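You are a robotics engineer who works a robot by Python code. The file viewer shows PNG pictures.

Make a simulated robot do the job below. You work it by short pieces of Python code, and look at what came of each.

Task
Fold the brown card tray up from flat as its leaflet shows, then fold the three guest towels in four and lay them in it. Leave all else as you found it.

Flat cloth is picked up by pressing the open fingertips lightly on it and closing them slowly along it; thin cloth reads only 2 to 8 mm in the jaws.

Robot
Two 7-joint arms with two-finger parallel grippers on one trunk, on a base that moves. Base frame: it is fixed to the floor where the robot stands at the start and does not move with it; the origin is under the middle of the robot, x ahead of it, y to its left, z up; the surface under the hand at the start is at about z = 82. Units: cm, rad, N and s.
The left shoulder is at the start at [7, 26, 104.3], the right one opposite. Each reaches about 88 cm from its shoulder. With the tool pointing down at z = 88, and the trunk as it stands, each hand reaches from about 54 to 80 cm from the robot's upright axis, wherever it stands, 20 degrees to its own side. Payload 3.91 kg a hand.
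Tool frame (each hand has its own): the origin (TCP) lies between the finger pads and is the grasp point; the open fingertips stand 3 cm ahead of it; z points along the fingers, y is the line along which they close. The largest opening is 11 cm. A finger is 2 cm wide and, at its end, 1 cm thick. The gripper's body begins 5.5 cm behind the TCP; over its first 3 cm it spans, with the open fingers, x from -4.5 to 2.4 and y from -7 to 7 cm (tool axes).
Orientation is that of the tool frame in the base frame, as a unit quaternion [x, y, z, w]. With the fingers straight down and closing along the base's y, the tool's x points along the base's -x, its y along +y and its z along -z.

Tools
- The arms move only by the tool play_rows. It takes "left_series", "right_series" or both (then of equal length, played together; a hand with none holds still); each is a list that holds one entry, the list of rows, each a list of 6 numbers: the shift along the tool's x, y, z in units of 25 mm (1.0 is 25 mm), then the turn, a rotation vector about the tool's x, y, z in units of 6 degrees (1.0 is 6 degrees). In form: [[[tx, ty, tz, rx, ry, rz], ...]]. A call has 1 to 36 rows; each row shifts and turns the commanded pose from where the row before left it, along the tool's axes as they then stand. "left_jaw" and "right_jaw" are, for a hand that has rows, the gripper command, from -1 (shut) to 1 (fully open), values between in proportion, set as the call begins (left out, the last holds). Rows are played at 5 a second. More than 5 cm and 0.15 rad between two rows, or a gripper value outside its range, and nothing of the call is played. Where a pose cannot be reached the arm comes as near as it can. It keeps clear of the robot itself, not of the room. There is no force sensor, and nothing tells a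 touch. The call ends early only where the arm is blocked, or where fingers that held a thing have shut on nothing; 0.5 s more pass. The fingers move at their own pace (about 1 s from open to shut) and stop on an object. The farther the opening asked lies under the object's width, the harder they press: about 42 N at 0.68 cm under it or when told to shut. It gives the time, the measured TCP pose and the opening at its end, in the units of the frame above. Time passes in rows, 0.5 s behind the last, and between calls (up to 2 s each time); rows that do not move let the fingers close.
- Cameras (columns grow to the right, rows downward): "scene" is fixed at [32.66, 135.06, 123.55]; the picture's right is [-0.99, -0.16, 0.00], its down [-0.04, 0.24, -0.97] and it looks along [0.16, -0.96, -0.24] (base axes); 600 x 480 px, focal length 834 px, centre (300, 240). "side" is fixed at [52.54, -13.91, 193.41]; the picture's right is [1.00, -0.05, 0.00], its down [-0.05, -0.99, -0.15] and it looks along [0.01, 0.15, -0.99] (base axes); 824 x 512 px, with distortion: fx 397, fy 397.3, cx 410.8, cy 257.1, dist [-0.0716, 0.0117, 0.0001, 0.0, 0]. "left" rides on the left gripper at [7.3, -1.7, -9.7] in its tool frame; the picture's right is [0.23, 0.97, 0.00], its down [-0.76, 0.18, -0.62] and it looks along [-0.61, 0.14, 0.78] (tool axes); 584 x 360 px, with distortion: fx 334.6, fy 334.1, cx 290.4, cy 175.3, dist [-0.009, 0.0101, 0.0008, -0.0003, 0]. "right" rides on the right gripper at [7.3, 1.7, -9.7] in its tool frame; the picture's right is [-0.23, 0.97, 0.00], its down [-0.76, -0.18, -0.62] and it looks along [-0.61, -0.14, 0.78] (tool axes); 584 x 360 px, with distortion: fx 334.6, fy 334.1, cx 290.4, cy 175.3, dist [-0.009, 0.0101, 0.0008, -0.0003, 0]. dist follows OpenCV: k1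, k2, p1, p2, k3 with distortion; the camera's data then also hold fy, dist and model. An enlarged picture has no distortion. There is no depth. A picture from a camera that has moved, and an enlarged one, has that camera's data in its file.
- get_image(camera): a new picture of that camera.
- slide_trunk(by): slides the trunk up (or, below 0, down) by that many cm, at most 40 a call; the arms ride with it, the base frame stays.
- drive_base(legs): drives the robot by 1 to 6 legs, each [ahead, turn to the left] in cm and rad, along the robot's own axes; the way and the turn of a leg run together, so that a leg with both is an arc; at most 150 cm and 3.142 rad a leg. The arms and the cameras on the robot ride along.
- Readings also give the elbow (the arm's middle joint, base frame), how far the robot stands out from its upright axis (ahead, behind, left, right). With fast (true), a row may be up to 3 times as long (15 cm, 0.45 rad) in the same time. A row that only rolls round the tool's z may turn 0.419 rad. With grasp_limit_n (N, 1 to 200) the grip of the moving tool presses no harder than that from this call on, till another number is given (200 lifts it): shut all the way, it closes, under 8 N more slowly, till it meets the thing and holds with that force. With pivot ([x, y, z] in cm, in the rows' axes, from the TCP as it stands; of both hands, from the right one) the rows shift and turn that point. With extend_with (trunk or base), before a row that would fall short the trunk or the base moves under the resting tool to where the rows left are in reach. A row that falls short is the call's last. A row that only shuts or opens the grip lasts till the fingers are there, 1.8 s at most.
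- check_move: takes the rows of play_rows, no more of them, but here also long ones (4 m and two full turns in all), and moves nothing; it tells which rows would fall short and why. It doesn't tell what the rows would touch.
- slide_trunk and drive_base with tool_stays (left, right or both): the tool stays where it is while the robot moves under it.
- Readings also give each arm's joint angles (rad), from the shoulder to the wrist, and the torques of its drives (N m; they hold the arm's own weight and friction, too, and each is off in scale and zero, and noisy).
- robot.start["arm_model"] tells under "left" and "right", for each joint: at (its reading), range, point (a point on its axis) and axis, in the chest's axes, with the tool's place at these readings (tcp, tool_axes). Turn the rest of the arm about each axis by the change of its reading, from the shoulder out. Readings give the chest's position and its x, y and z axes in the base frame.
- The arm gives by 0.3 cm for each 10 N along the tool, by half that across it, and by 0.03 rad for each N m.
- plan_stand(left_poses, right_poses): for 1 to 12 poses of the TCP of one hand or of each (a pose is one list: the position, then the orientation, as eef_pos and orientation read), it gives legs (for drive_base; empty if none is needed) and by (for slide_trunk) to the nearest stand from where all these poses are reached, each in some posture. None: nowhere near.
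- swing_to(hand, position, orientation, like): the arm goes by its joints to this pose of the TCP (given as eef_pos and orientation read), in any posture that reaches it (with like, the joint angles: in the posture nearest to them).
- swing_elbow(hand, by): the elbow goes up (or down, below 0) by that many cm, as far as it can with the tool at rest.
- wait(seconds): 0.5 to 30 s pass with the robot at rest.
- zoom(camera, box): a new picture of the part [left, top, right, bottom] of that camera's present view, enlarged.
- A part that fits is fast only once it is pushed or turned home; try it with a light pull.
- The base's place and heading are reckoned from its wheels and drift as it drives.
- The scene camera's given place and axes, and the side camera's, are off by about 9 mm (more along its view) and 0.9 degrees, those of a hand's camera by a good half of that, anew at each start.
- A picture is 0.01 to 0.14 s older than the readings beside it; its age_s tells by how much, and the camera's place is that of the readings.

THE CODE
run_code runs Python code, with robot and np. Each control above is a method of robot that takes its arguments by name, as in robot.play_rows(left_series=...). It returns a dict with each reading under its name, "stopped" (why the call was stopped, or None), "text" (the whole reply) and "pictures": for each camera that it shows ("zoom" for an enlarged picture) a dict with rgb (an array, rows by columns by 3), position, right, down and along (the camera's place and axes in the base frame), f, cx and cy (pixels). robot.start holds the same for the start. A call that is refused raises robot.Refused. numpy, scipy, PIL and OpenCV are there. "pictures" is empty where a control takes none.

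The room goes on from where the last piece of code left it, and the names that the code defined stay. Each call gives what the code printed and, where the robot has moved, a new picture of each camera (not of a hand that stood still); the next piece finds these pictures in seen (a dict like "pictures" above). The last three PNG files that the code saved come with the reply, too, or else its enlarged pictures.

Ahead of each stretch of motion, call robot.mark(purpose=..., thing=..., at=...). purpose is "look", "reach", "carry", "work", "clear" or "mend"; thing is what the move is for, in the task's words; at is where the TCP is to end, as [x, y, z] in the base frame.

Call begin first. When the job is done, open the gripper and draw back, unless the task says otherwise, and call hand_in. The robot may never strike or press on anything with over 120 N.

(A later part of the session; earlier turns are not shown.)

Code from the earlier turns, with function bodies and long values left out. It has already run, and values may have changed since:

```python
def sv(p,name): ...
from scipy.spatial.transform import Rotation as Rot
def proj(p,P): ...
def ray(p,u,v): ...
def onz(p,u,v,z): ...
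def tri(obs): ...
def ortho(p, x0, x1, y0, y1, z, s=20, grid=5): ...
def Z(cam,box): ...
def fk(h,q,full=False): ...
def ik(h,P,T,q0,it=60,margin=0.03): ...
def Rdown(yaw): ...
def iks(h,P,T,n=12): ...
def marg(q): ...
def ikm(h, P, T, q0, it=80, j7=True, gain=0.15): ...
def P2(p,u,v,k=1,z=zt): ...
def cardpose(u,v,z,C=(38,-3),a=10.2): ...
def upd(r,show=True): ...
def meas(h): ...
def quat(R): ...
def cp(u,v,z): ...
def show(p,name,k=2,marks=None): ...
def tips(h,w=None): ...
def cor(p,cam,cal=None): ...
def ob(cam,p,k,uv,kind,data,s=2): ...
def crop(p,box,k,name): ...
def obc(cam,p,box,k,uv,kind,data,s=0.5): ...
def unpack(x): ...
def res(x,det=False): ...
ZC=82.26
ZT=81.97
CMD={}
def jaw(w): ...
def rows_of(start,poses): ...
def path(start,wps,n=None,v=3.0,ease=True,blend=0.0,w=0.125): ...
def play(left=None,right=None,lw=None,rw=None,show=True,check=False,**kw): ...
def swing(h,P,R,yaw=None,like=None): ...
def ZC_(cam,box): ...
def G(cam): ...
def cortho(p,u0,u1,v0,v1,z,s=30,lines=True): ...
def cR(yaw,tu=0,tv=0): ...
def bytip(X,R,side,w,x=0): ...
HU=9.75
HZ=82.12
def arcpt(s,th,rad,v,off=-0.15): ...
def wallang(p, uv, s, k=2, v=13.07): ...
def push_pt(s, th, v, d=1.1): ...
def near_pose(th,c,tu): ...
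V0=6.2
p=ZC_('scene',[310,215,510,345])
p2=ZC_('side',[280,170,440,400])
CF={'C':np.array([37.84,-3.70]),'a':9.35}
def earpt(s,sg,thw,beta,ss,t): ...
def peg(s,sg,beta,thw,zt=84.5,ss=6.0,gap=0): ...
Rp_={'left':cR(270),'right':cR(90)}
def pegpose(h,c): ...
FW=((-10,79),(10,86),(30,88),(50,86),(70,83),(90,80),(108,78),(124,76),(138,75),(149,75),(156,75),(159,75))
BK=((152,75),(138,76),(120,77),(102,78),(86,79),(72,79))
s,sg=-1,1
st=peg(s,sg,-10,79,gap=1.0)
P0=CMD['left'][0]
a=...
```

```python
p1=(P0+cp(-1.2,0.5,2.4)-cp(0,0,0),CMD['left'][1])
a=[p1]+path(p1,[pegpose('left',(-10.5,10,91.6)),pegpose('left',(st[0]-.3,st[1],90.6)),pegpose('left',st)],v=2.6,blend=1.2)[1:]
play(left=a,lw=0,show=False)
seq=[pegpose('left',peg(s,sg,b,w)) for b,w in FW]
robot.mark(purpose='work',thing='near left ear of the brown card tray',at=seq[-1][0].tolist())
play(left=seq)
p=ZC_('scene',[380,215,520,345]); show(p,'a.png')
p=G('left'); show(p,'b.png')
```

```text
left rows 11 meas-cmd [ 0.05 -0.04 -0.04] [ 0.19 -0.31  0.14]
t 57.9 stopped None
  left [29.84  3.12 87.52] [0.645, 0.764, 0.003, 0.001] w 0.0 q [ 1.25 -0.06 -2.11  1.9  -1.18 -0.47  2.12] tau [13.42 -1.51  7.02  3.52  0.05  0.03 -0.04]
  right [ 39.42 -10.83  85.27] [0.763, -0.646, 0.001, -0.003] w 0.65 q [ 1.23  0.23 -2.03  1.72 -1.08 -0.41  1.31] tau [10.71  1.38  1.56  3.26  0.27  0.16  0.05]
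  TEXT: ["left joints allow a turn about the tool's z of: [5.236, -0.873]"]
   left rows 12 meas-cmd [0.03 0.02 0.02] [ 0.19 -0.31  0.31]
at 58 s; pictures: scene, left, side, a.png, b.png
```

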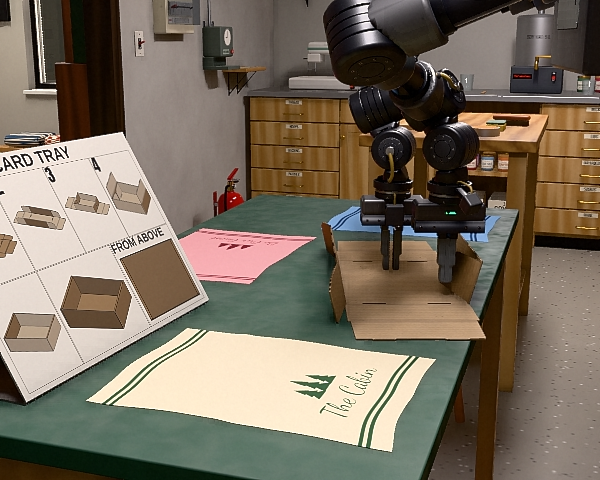

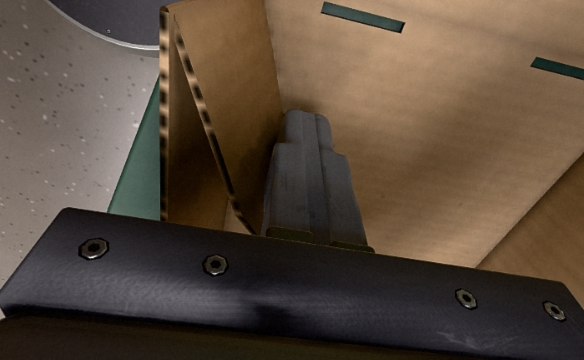

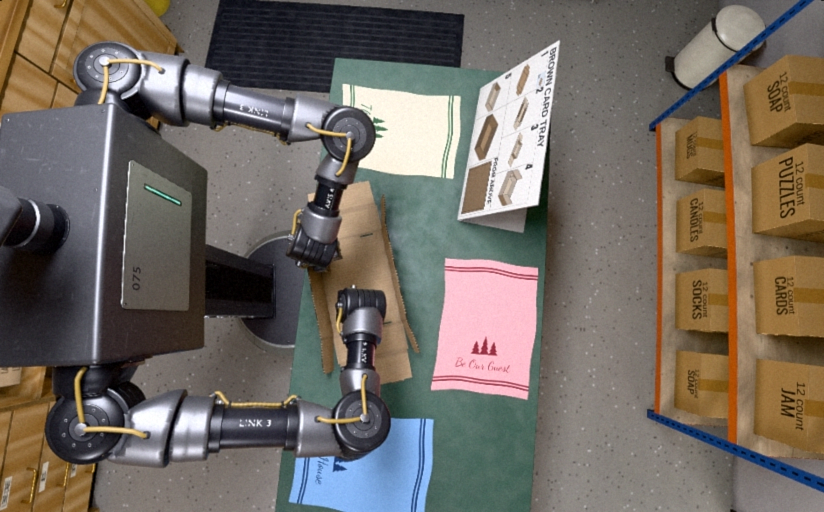

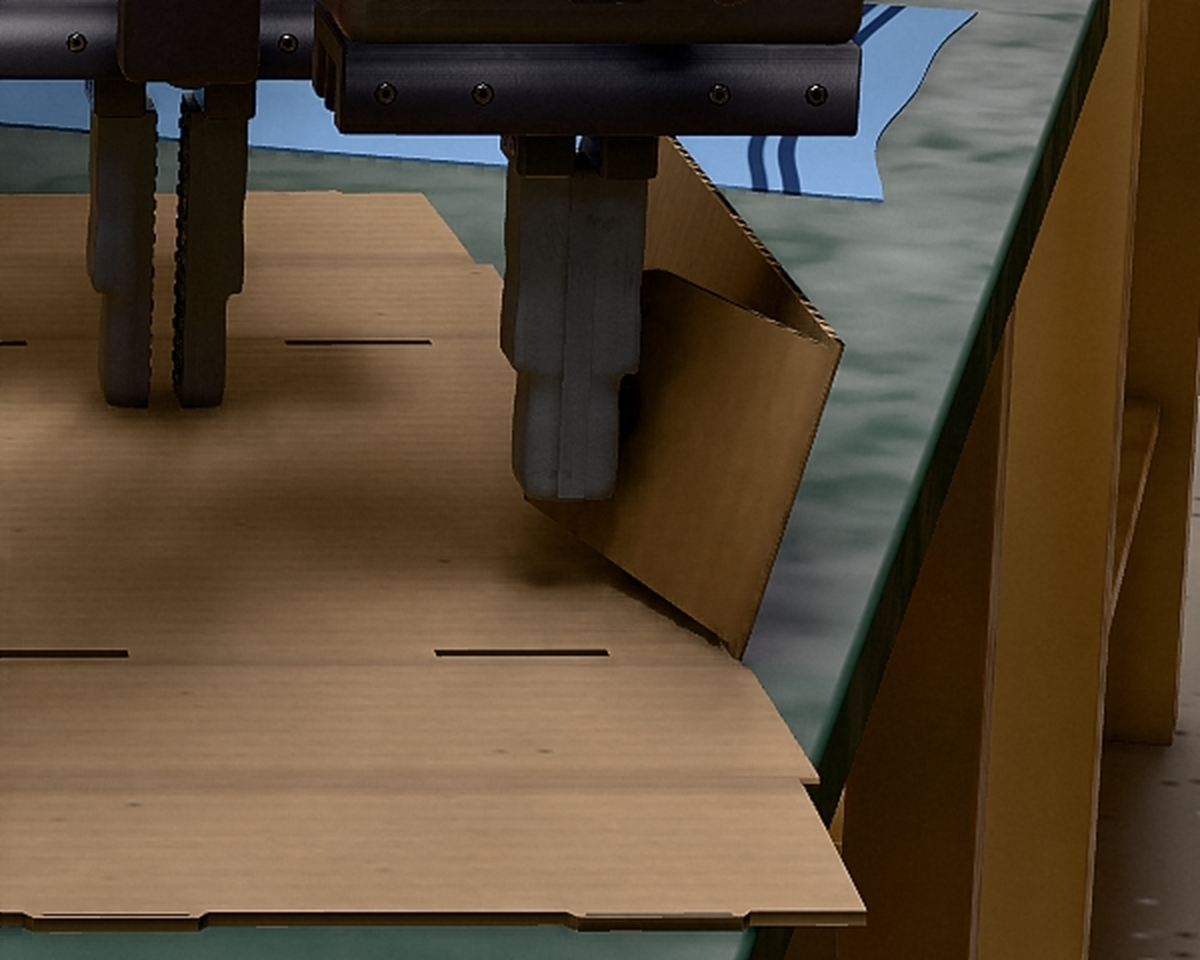

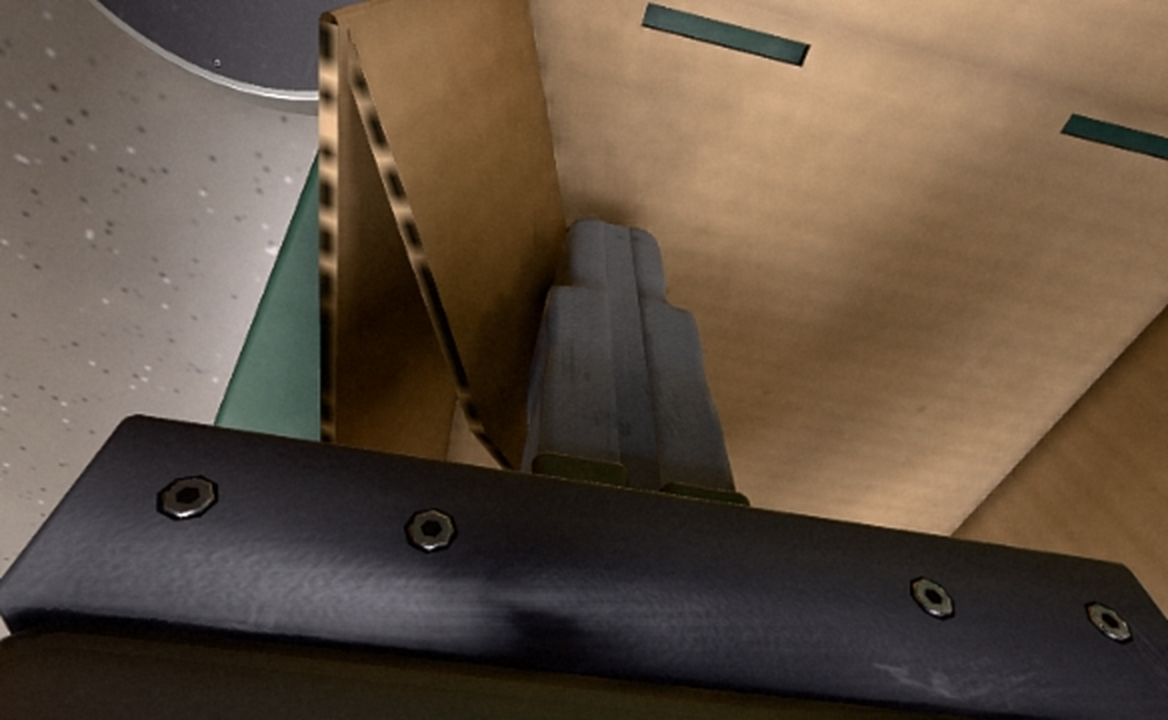

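```python
def wire(thw=(78,78),betas={}):
    out=[]
    for (s,sg),b in betas.items():
        tw=thw[0 if s<0 else 1]
        out+=[cp(*earpt(s,sg,tw,b,ss,t)) for ss,t in ((0,7.05),(6.65,6.6),(9.2,5.45),(9.2,0.7))]
    return out
seq=[pegpose('left',peg(-1,1,b,w)) for b,w in BK]
st=peg(1,1,-10,78,gap=1.0); print(st)
robot.mark(purpose='reach',thing='far left ear of the brown card tray',at=pegpose('left',st)[0].tolist())
seq+=path(seq[-1],[pegpose('left',(7,24.0,84.5)),pegpose('left',(13.2,25.2,84.5)),pegpose('left',(15.6,22.5,84.5)),pegpose('left',st)],v=2.8,ease=False,blend=1.0)
for P,R in seq: print(Rot.from_euler('z',-CF['a'],degrees=True).apply(P-[*CF['C'],0]))
play(left=seq)
p=ZC_('scene',[330,215,520,345]); show(p,'a.png',marks=sum([wire(betas={(-1,1):b}) for b in (70,80,90,100)],[]))
p2=ZC_('side',[280,170,440,400]); show(p2,'b.png',marks=sum([wire(betas={(-1,1):b}) for b in (70,80,90,100)],[]))
```

```text
[14.82 18.32 84.5 ]
[-6.16  8.53 87.5 ]
[-5.12  9.74 87.5 ]
[-4.35 11.46 87.5 ]
[-4.15 13.16 87.5 ]
[-4.34 14.77 87.5 ]
[-5.05 16.56 87.5 ]
[-2.86 17.92 87.5 ]
[-0.67 19.27 87.5 ]
[ 1.52 20.62 87.5 ]
[ 3.72 21.97 87.5 ]
[ 5.91 23.33 87.5 ]
[ 8.27 24.25 87.5 ]
[10.8  24.74 87.5 ]
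[13.22 24.9  87.5 ]
[14.99 23.17 87.5 ]
[15.29 20.86 87.5 ]
[14.82 18.32 87.5 ]
t 61.9 stopped None
  left [49.46 16.76 87.55] [0.646, 0.763, 0.001, 0.001] w 0.0 q [ 1.38  0.29 -2.12  1.51 -0.96 -0.15  1.39] tau [16.87  0.69  6.57  1.07  0.13 -0.13 -0.08]
  right [ 39.42 -10.82  85.27] [0.763, -0.646, 0.002, -0.002] w 0.65 q [ 1.23  0.23 -2.03  1.72 -1.08 -0.41  1.31] tau [10.87  1.2   1.73  3.54  0.48  0.22  0.03]
  TEXT: ["left joints allow a turn about the tool's z of: [4.538, -1.745]"]
   left rows 17 meas-cmd [-0.03 -0.03  0.05] [ 0.01 -0.16  0.14]
at 62 s; pictures: scene, left, side, a.png, b.png
```

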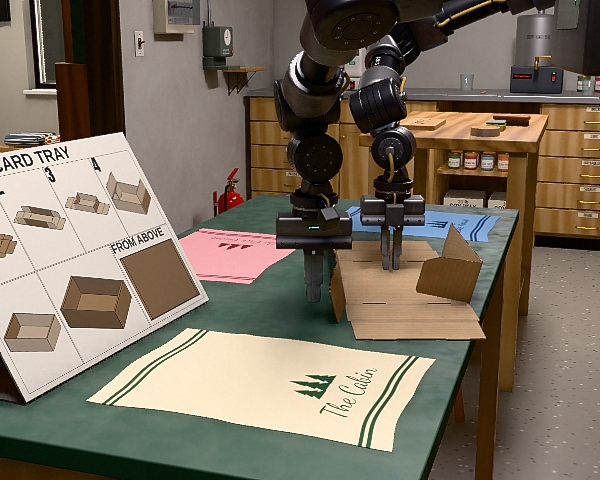

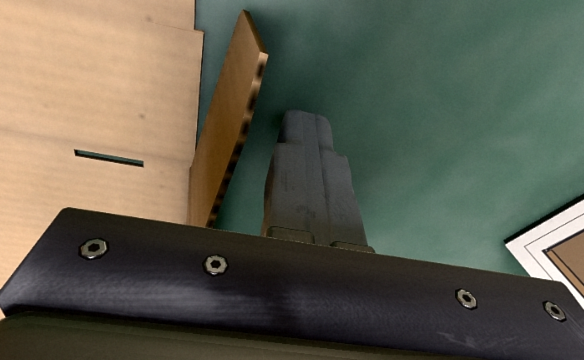

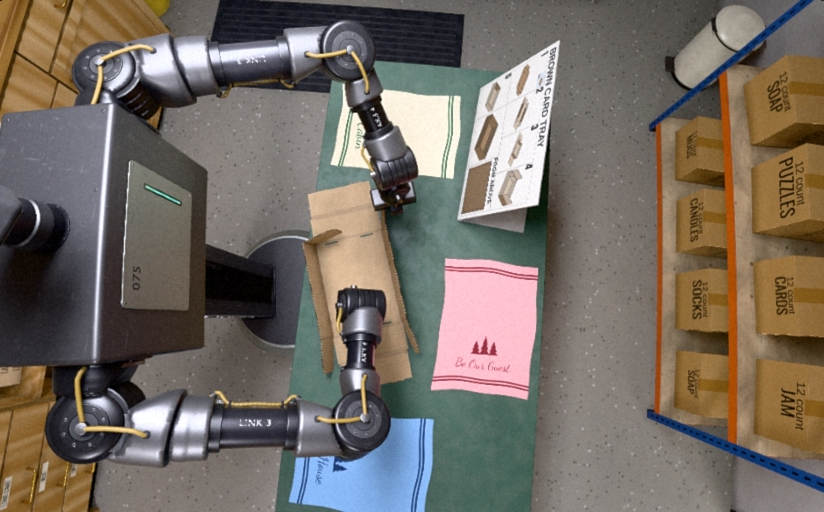

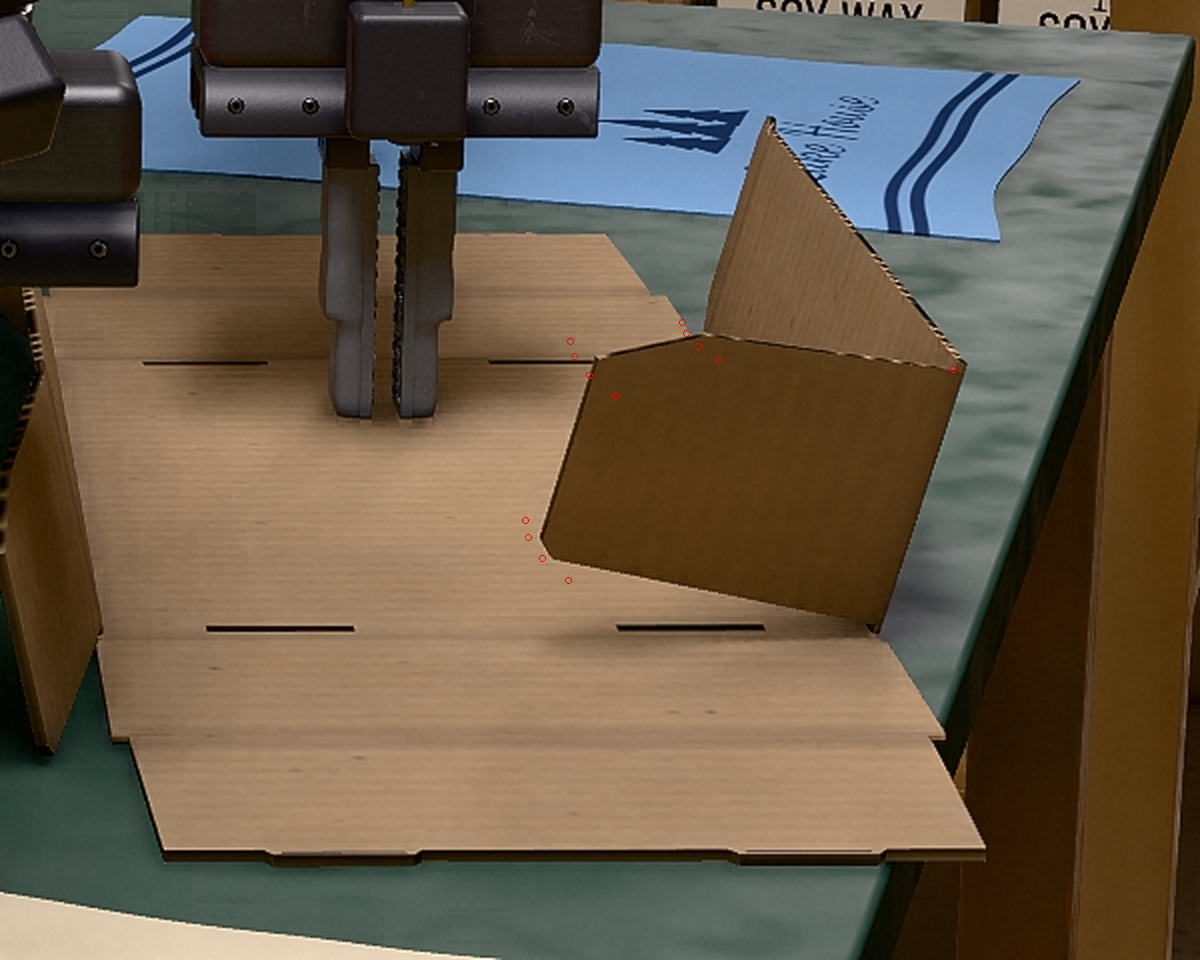

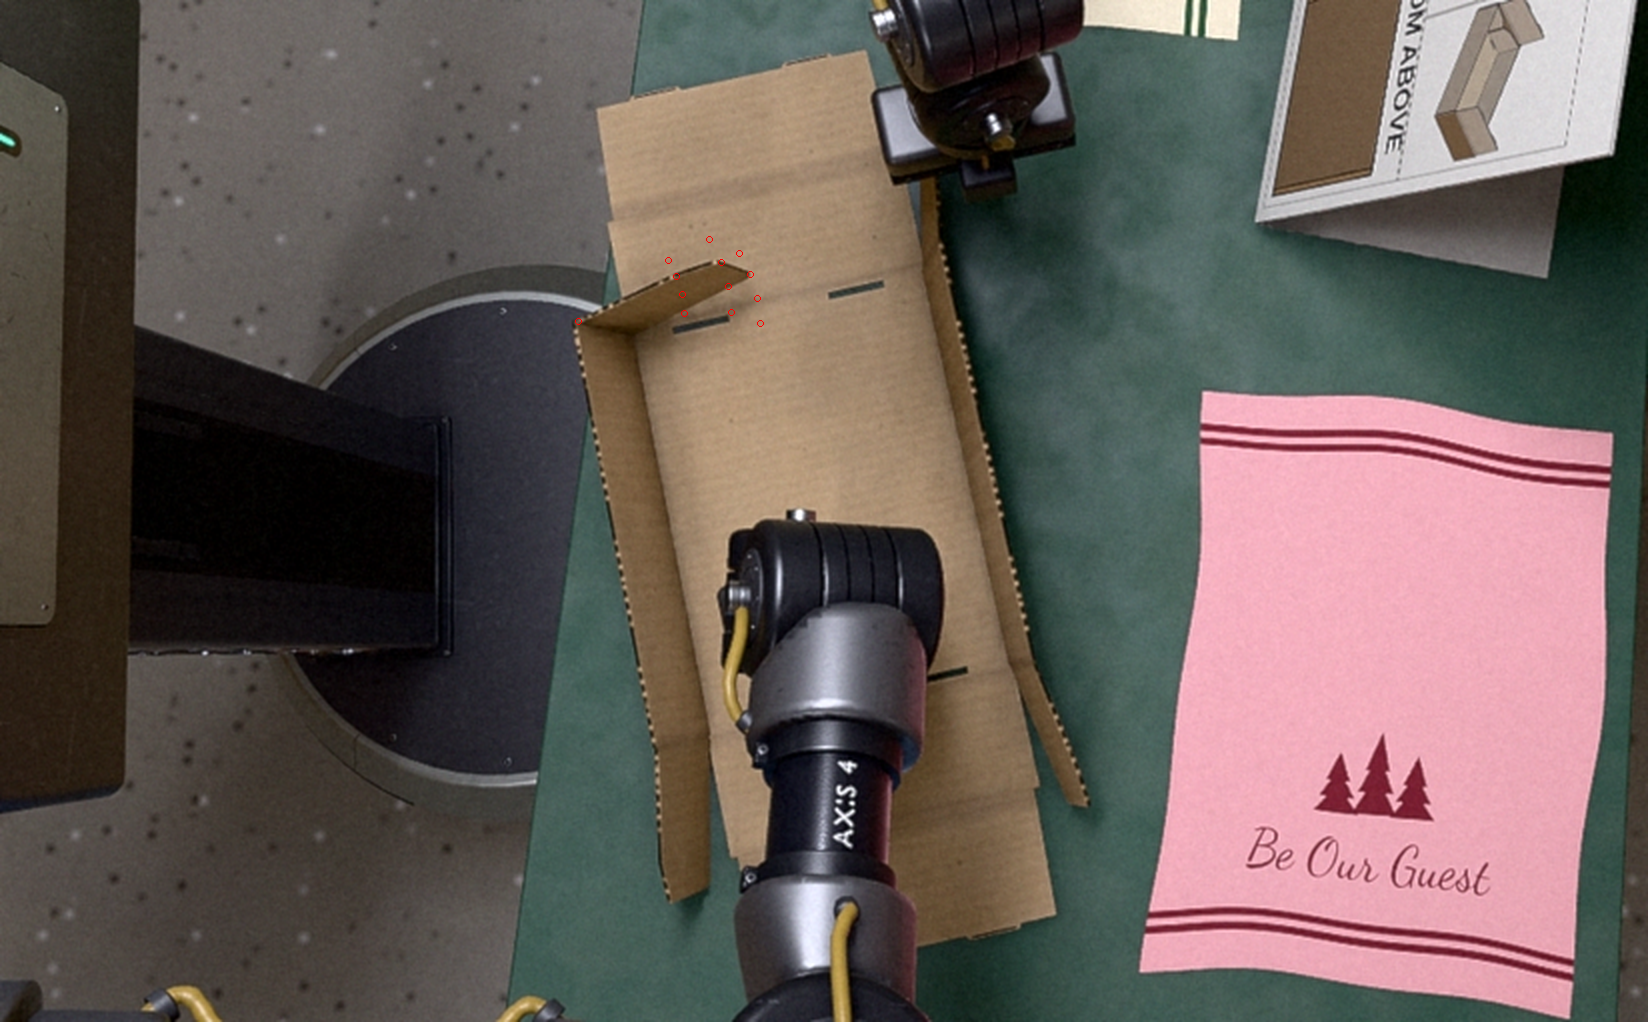

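```python
FW=((-10,78),(10,86),(30,88),(50,86),(70,83),(90,80),(108,78),(124,76),(138,75),(150,74),(158,74),(162,74),(162,74))
seq=[pegpose('left',peg(1,1,b,w)) for b,w in FW]
robot.mark(purpose='work',thing='far left ear of the brown card tray',at=seq[-1][0].tolist())
play(left=seq,show=False)
p=G('left'); show(p,'c.png',k=1)
seq=[pegpose('left',peg(1,1,b,w,ss=q)) for b,w,q in ((154,74,6),(140,75,6.2),(123,76,6.6),(106,77,7.1),(90,77,7.6),(78,77,8.2))]
HOLD=ZC+3-0.85
robot.mark(purpose='reach',thing='floor of the brown card tray',at=cp(0,6.5,HOLD).tolist())
seq+=path(seq[-1],[pegpose('left',(0,15.6,84.5)),pegpose('left',(0,11,84.3)),pegpose('left',(0,6.7,83.4))],v=2.2,ease=False,blend=0.6)
seq+=[(cp(0,6.5,z),Rp_['left']) for z in (85.6,85.0,HOLD)]
for P,R in seq: print(Rot.from_euler('z',-CF['a'],degrees=True).apply(P-[*CF['C'],0]))
play(left=seq)
p=ZC_('scene',[310,215,510,345]); show(p,'a.png',marks=sum([wire(betas={(1,1):b}) for b in (70,80,90)],[]))
p=G('left'); cortho(p,-12,12,-4,16,ZC,s=40).save('b.png')
```

```text
left rows 13 meas-cmd [ 0.03 -0.06  0.01] [ 0.01 -0.16  0.06]
[ 6.38  8.39 87.5 ]
[ 5.15  9.42 87.5 ]
[ 3.98 10.87 87.5 ]
[ 3.16 12.51 87.5 ]
[ 2.79 14.22 87.5 ]
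[ 2.7  16.28 87.5 ]
[ 0.79 15.8  87.5 ]
[-0.   14.46 87.45]
[ 0.   12.49 87.36]
[ 0.   10.54 87.2 ]
[-0.    8.62 86.8 ]
[ 0.   6.7 86.4]
[-0.   6.5 85.6]
[-0.   6.5 85. ]
[-0.    6.5  84.41]
t 68.1 stopped None
  left [36.8   2.68 85.29] [0.646, 0.763, 0.002, 0.002] w 0.0 q [ 1.24 -0.02 -2.09  1.64 -1.08 -0.36  1.82] tau [ 9.03 -0.74  2.67 -0.1   0.89 -0.13 -0.08]
  right [ 39.4  -10.82  85.28] [0.763, -0.646, 0.003, -0.003] w 0.65 q [ 1.23  0.23 -2.03  1.72 -1.08 -0.41  1.3 ] tau [9.29 0.15 1.29 3.91 0.28 0.73 0.03]
  TEXT: ["left joints allow a turn about the tool's z of: [5.061, -1.396]"]
   left rows 15 meas-cmd [ 0.02 -0.03  0.88] [ 0.03 -0.32  0.14]
at 68 s; pictures: scene, left, side, c.png, a.png, b.png
```

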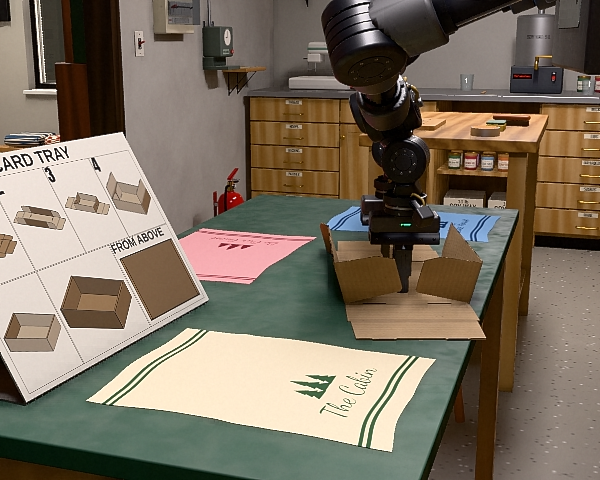

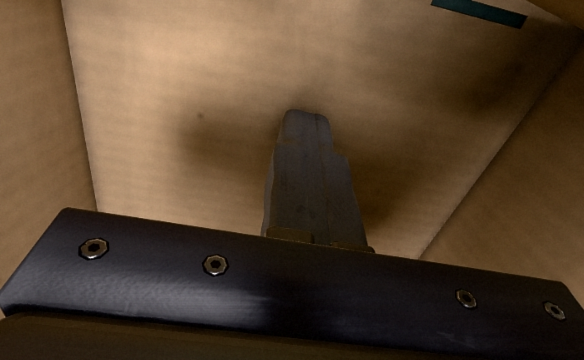

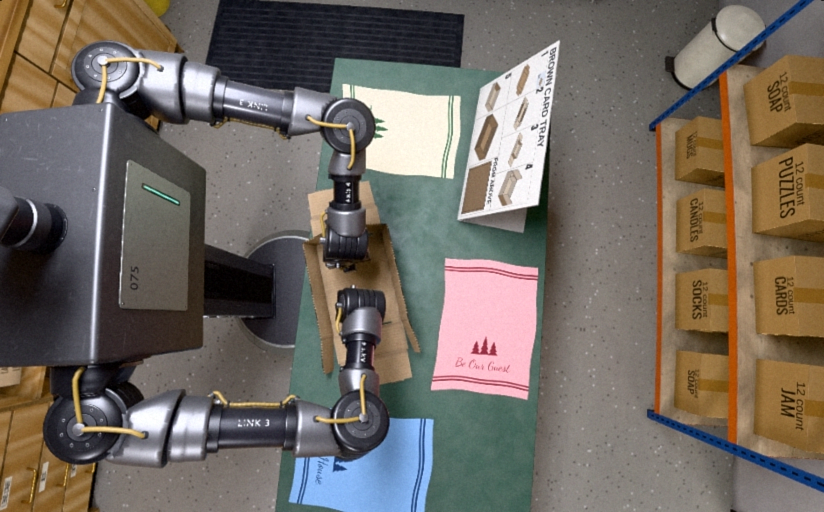

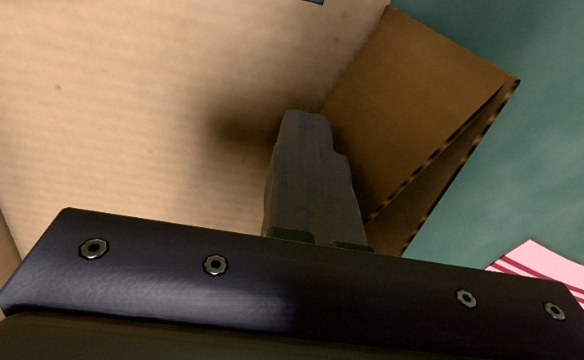

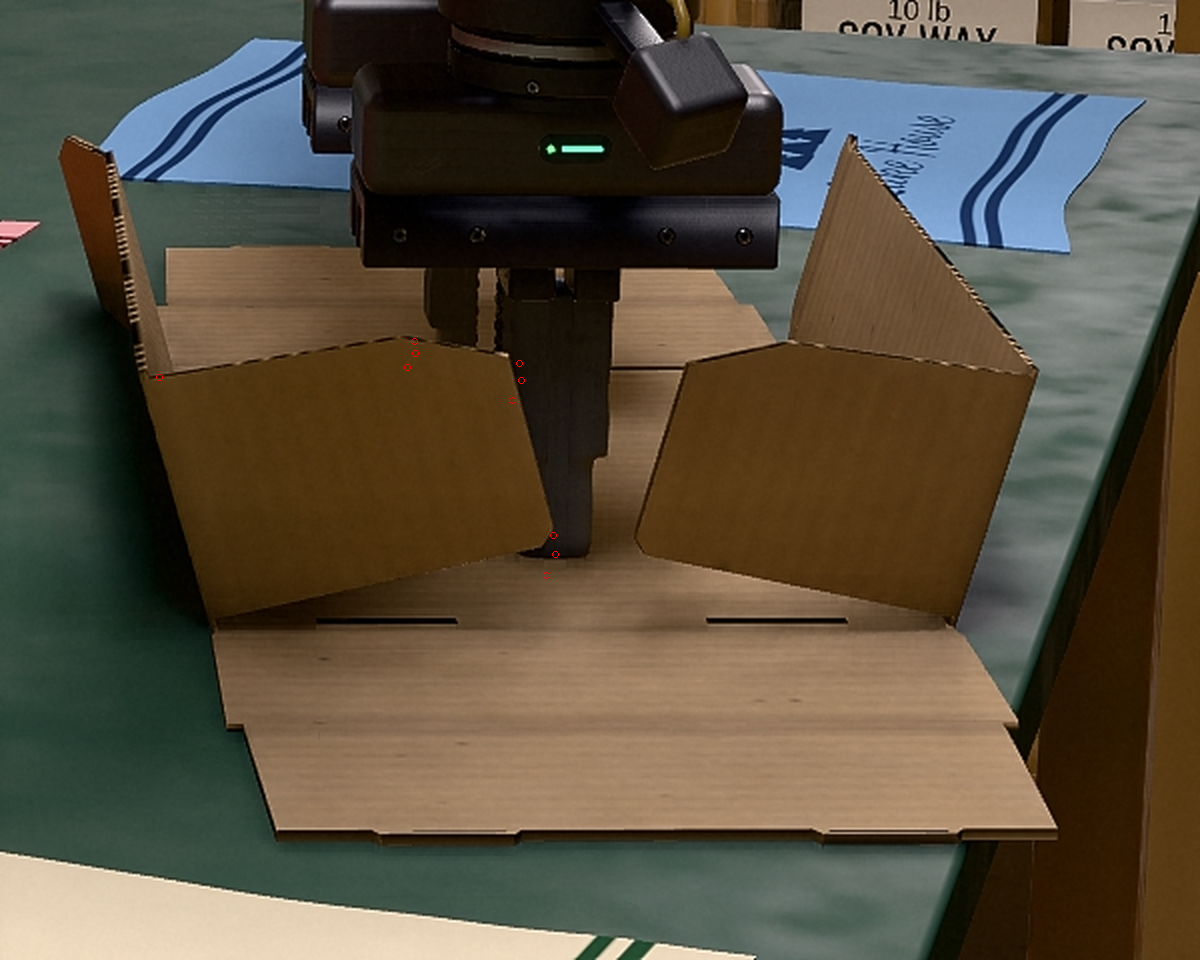

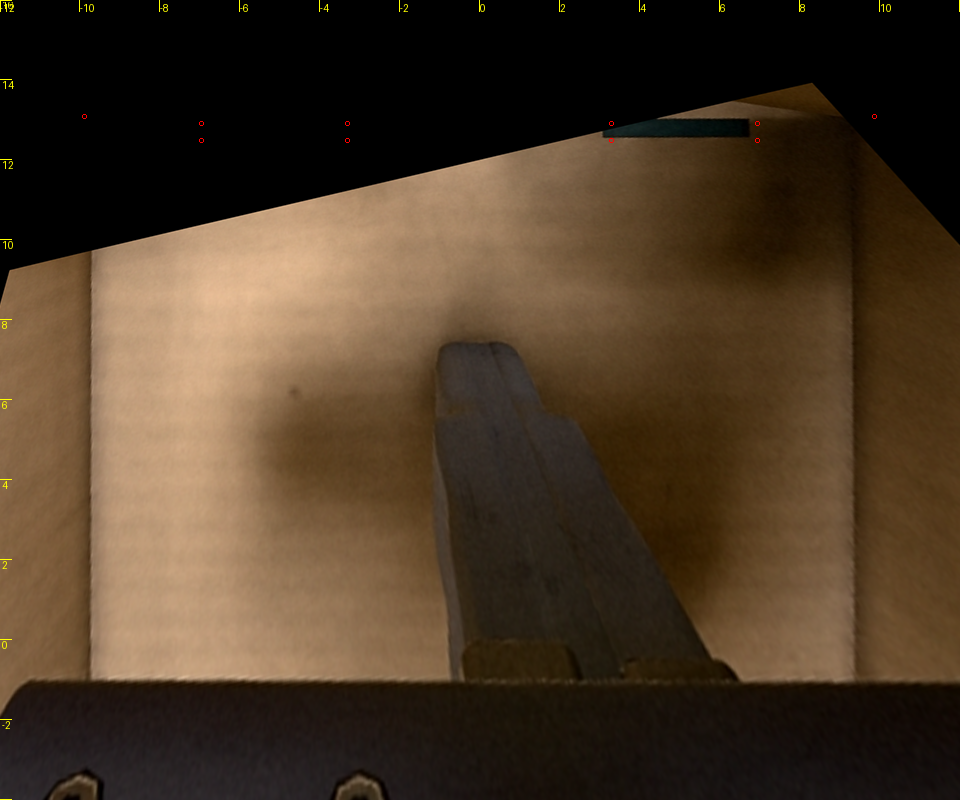

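```python
st=peg(-1,-1,-10,76,gap=1.0); print(st)
robot.mark(purpose='reach',thing='near right ear of the brown card tray',at=pegpose('right',st)[0].tolist())
p1=(CMD['right'][0]+[0,0,1.6],CMD['right'][1])
seq=[p1]+path(p1,[pegpose('right',(-0.5,-10,84.5)),pegpose('right',(-7.5,-24.0,84.5)),pegpose('right',(-13.4,-25.2,84.5)),pegpose('right',(-15.9,-22.5,84.5)),pegpose('right',st)],v=3.0,ease=False,blend=1.0)
play(right=seq,rw=0,show=False)
FW=((-10,77),(10,86),(30,88),(50,86),(70,83),(90,80),(108,78),(124,76),(138,75),(150,74),(158,74),(162,74),(162,74))
seq=[pegpose('right',peg(-1,-1,b,w)) for b,w in FW]
robot.mark(purpose='work',thing='near right ear of the brown card tray',at=seq[-1][0].tolist())
play(right=seq,show=False)
p=G('right'); show(p,'c.png',k=1)
seq=[pegpose('right',peg(-1,-1,b,w)) for b,w in BK]
st=peg(1,-1,-10,76,gap=1.0)
robot.mark(purpose='reach',thing='far right ear of the brown card tray',at=pegpose('right',st)[0].tolist())
seq+=path(seq[-1],[pegpose('right',(7,-24.0,84.5)),pegpose('right',(13.4,-25.2,84.5)),pegpose('right',(15.9,-22.5,84.5)),pegpose('right',st)],v=2.8,ease=False,blend=1.0)
play(right=seq)
p2=ZC_('side',[280,250,440,400]); show(p2,'b.png',marks=sum([wire((76,76),betas={(-1,-1):b}) for b in (70,80,90,100)],[]))
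```

```text
[-15.07 -18.28  84.5 ]
   right rows 12 meas-cmd [0.01 0.02 0.03] [ 0.01 -0.16  0.14]
   right rows 13 meas-cmd [ 0.03 -0.01  0.02] [-0.07 -0.09  0.14]
t 78.7 stopped None
  left [36.82  2.67 85.29] [0.647, 0.763, 0.001, 0.0] w 0.0 q [ 1.25 -0.02 -2.09  1.64 -1.08 -0.36  1.82] tau [ 9.91 -0.67  2.76 -0.23  1.1  -0.63 -0.04]
  right [ 55.68 -19.3   87.52] [0.763, -0.646, 0.001, 0.0] w 0.0 q [ 1.34  0.29 -2.03  1.22 -1.01 -0.04  0.81] tau [24.14  1.9   6.13  2.47  0.07 -0.01  0.02]
  TEXT: ["right joints allow a turn about the tool's z of: [2.443, -4.014]"]
   right rows 17 meas-cmd [-0.   -0.01  0.02] [-0.07 -0.09  0.14]
at 79 s; pictures: scene, right, side, c.png, b.png
```

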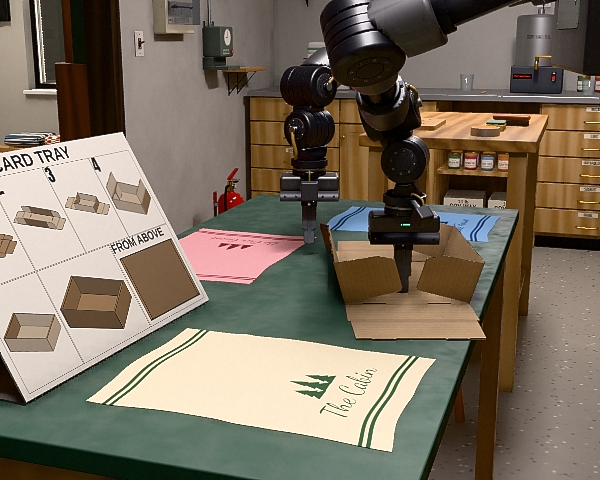

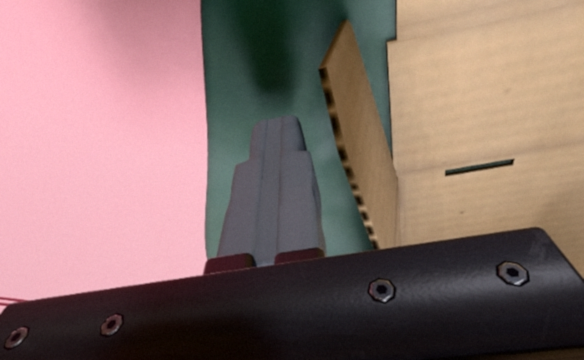

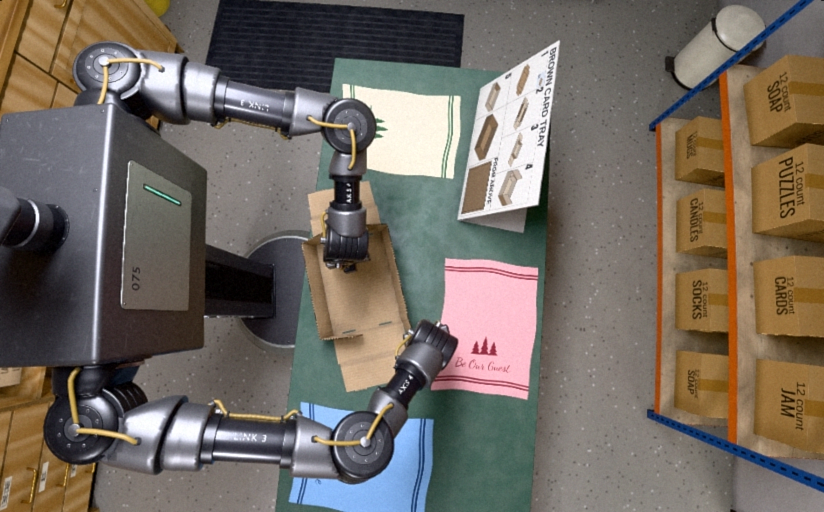

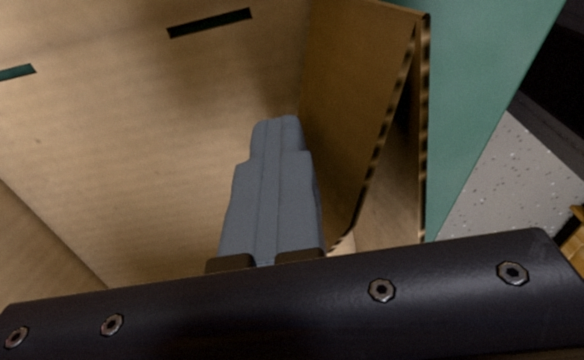

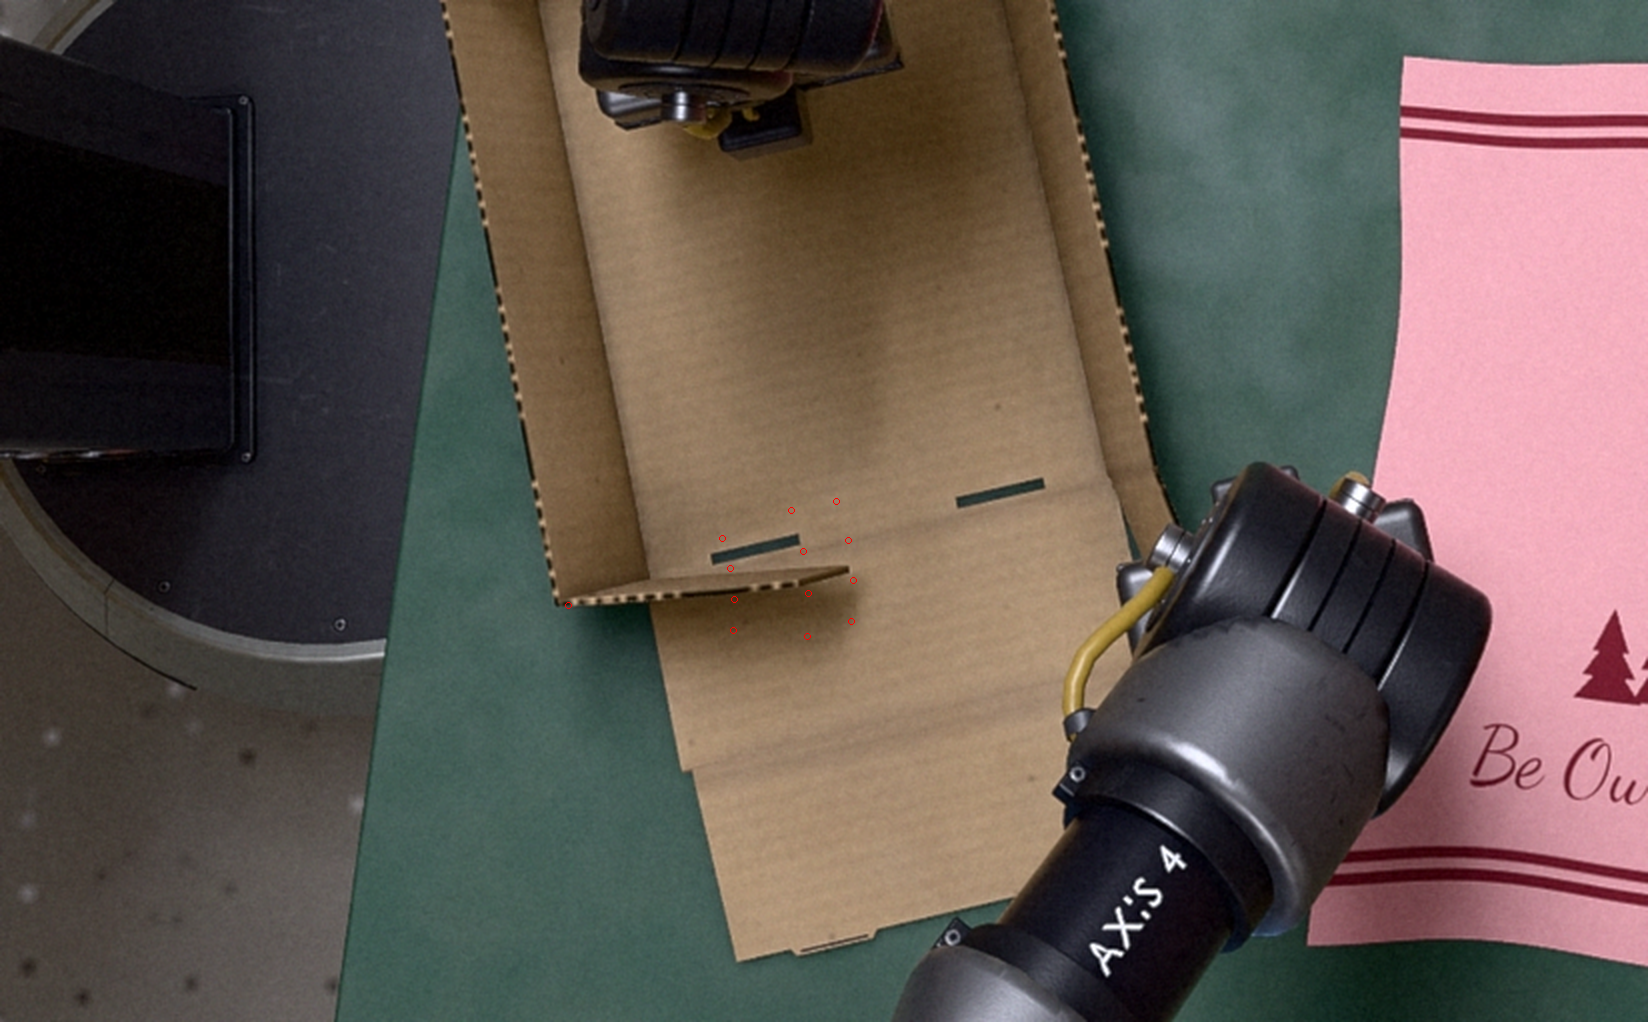

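```python
seq=[pegpose('right',peg(1,-1,b,w)) for b,w in FW]
robot.mark(purpose='work',thing='far right ear of the brown card tray',at=seq[-1][0].tolist())
play(right=seq,show=False)
seq=[pegpose('right',peg(1,-1,b,w)) for b,w in BK]
play(right=seq,show=False)
Re=cR(180,tv=2.4); print(Re[:,1],Re[:,2])
goal=bytip(cp(0,-29.0,ZT+0.02),Re,1,11)
robot.mark(purpose='reach',thing='right end flap of the brown card tray',at=goal[0].tolist())
seq=path(CMD['right'],[(cp(2.5,-21.5,87.5),cR(122)),(goal[0]+cp(0,-.3,1.2)-cp(0,0,0),Re)],v=2,blend=1,w=0.135)+[(goal[0]+[0,0,0.35],Re),goal]
play(right=seq,rw=11)
p=G('right'); cortho(p,-10,8,-33,-11,ZC,s=45).save('a.png')
p=ZC_('right',[80,80,240,220]); show(p,'b.png')
```

```text
right rows 13 meas-cmd [-0.01  0.05  0.  ] [ 0.01 -0.16  0.14]
   right rows 6 meas-cmd [ 0.07 -0.03  0.02] [ 0.01 -0.16  0.31]
[ 0.16 -0.99 -0.04] [-0.01  0.04 -1.  ]
t 87.1 stopped None
  left [36.83  2.66 85.29] [0.647, 0.763, 0.001, 0.0] w 0.0 q [ 1.25 -0.02 -2.09  1.64 -1.08 -0.36  1.82] tau [ 9.1  -0.76  2.94 -0.35  0.96 -0.64 -0.09]
  right [ 41.71 -26.95  85.26] [0.997, 0.08, 0.001, -0.02] w 11.0 q [ 1.33  0.61 -2.19  1.78 -0.82 -0.32 -0.64] tau [19.5   2.7   5.67  4.59  0.02 -0.16  0.09]
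  TEXT: ["right joints allow a turn about the tool's z of: [3.84, -2.443]"]
   right rows 18 meas-cmd [0.03 0.07 0.04] [-0.08 -0.31 -0.18]
at 87 s; pictures: scene, right, side, a.png, b.png
```

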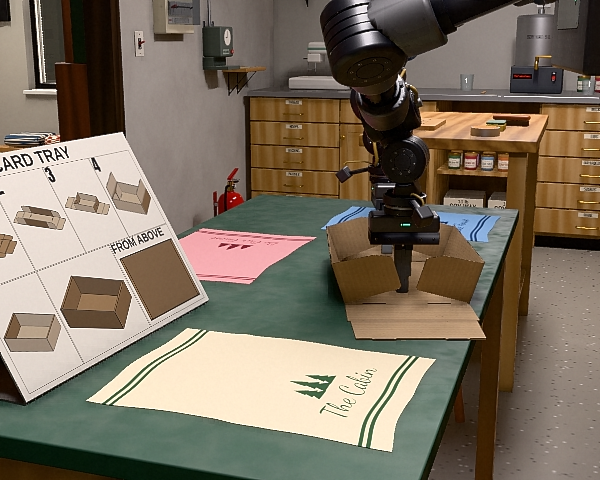

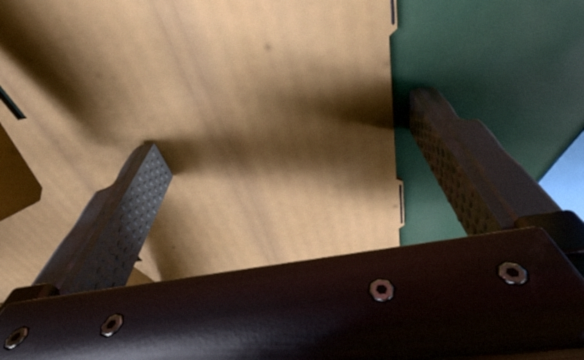

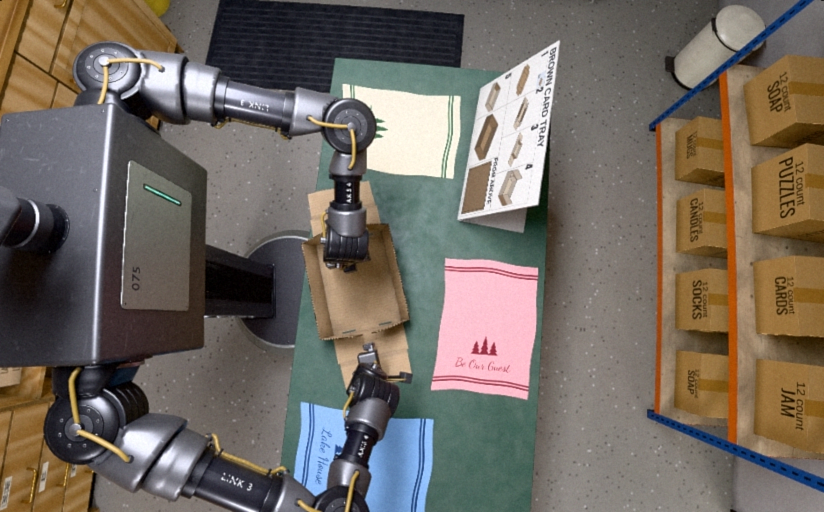

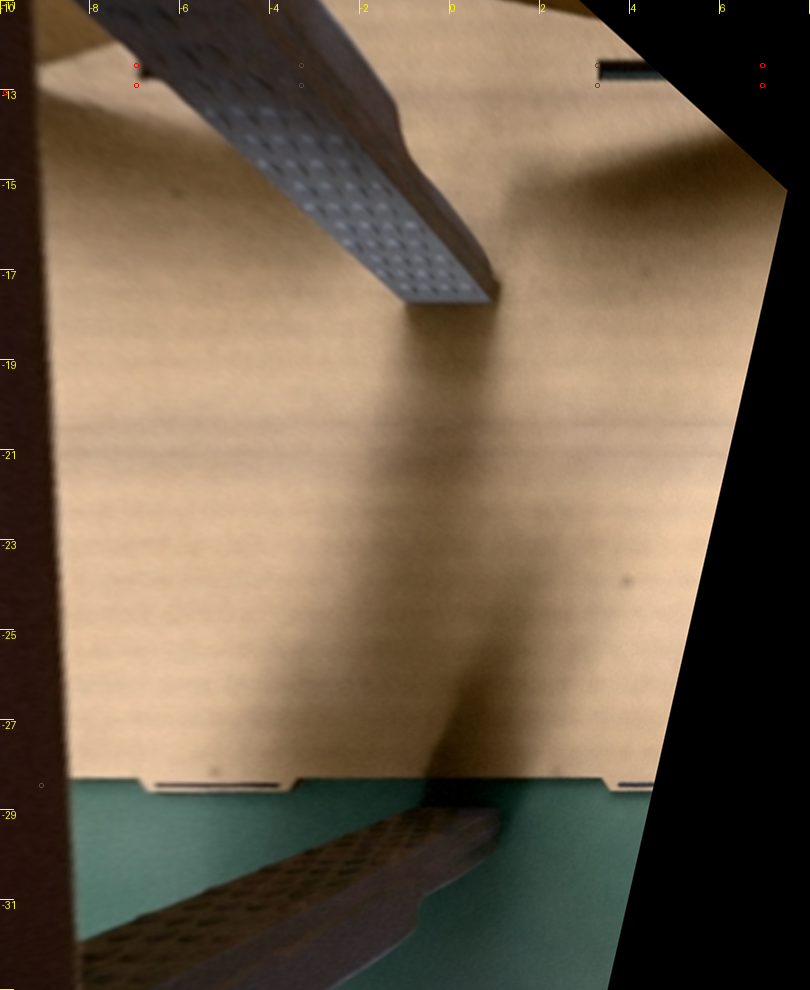

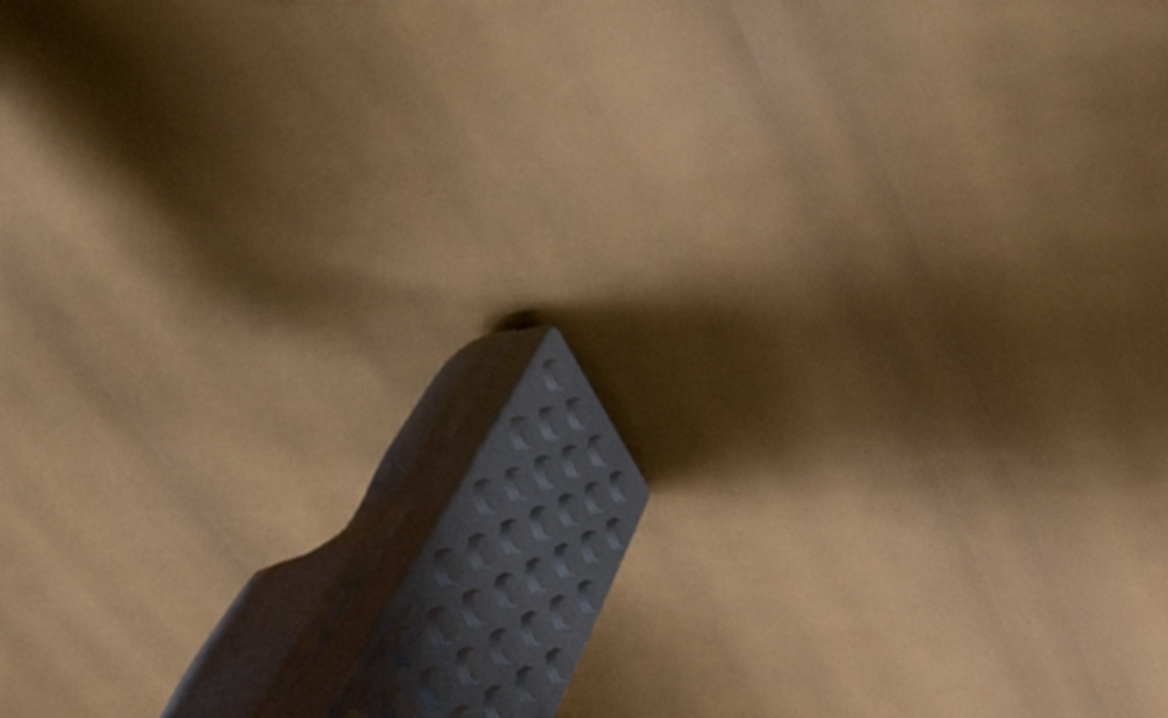

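```python
CF={'C':np.array([37.82,-3.58]),'a':9.35}
def dc(u,v,z): return cp(u,v,z)-cp(0,0,0)
def tocard(P): return Rot.from_euler('z',-CF['a'],degrees=True).apply(np.array(P)-[*CF['C'],0])
P0=CMD['right'][0]
seq=[(P0+dc(0,a,b),Re) for a,b in ((.35,0),(.58,0),(.68,.03),(.82,.2),(.95,.45),(1.1,.9),(1.3,1.7),(1.62,2.6))]
robot.mark(purpose='work',thing='right end flap of the brown card tray',at=seq[-1][0].tolist())
play(right=seq)
p=G('right'); show(p,'a.png')
print(tocard(CMD['right'][0]+Re@[0,5.5,3]),tocard(meas('right')[0]+meas('right')[1]@[0,5.5,3]))
```

```text
t 89.2 stopped None
  left [36.83  2.65 85.29] [0.647, 0.763, 0.002, -0.001] w 0.0 q [ 1.25 -0.02 -2.09  1.64 -1.08 -0.36  1.82] tau [ 9.93 -1.03  3.74 -0.12  1.44 -0.71 -0.03]
  right [ 41.5  -25.9   87.75] [0.997, 0.079, 0.002, -0.013] w 11.0 q [ 1.38  0.6  -2.17  1.85 -0.9  -0.33 -0.55] tau [18.47 -2.35  8.87  6.72  2.53  1.34  0.14]
  TEXT: ["right joints allow a turn about the tool's z of: [3.665, -2.443]"]
   right rows 8 meas-cmd [ 0.08 -0.48 -0.07] [-0.87 -0.49 -0.3 ]
[  0.   -27.5   84.59] [ -0.   -28.04  84.61]
at 89 s; pictures: scene, right, side, a.png
```

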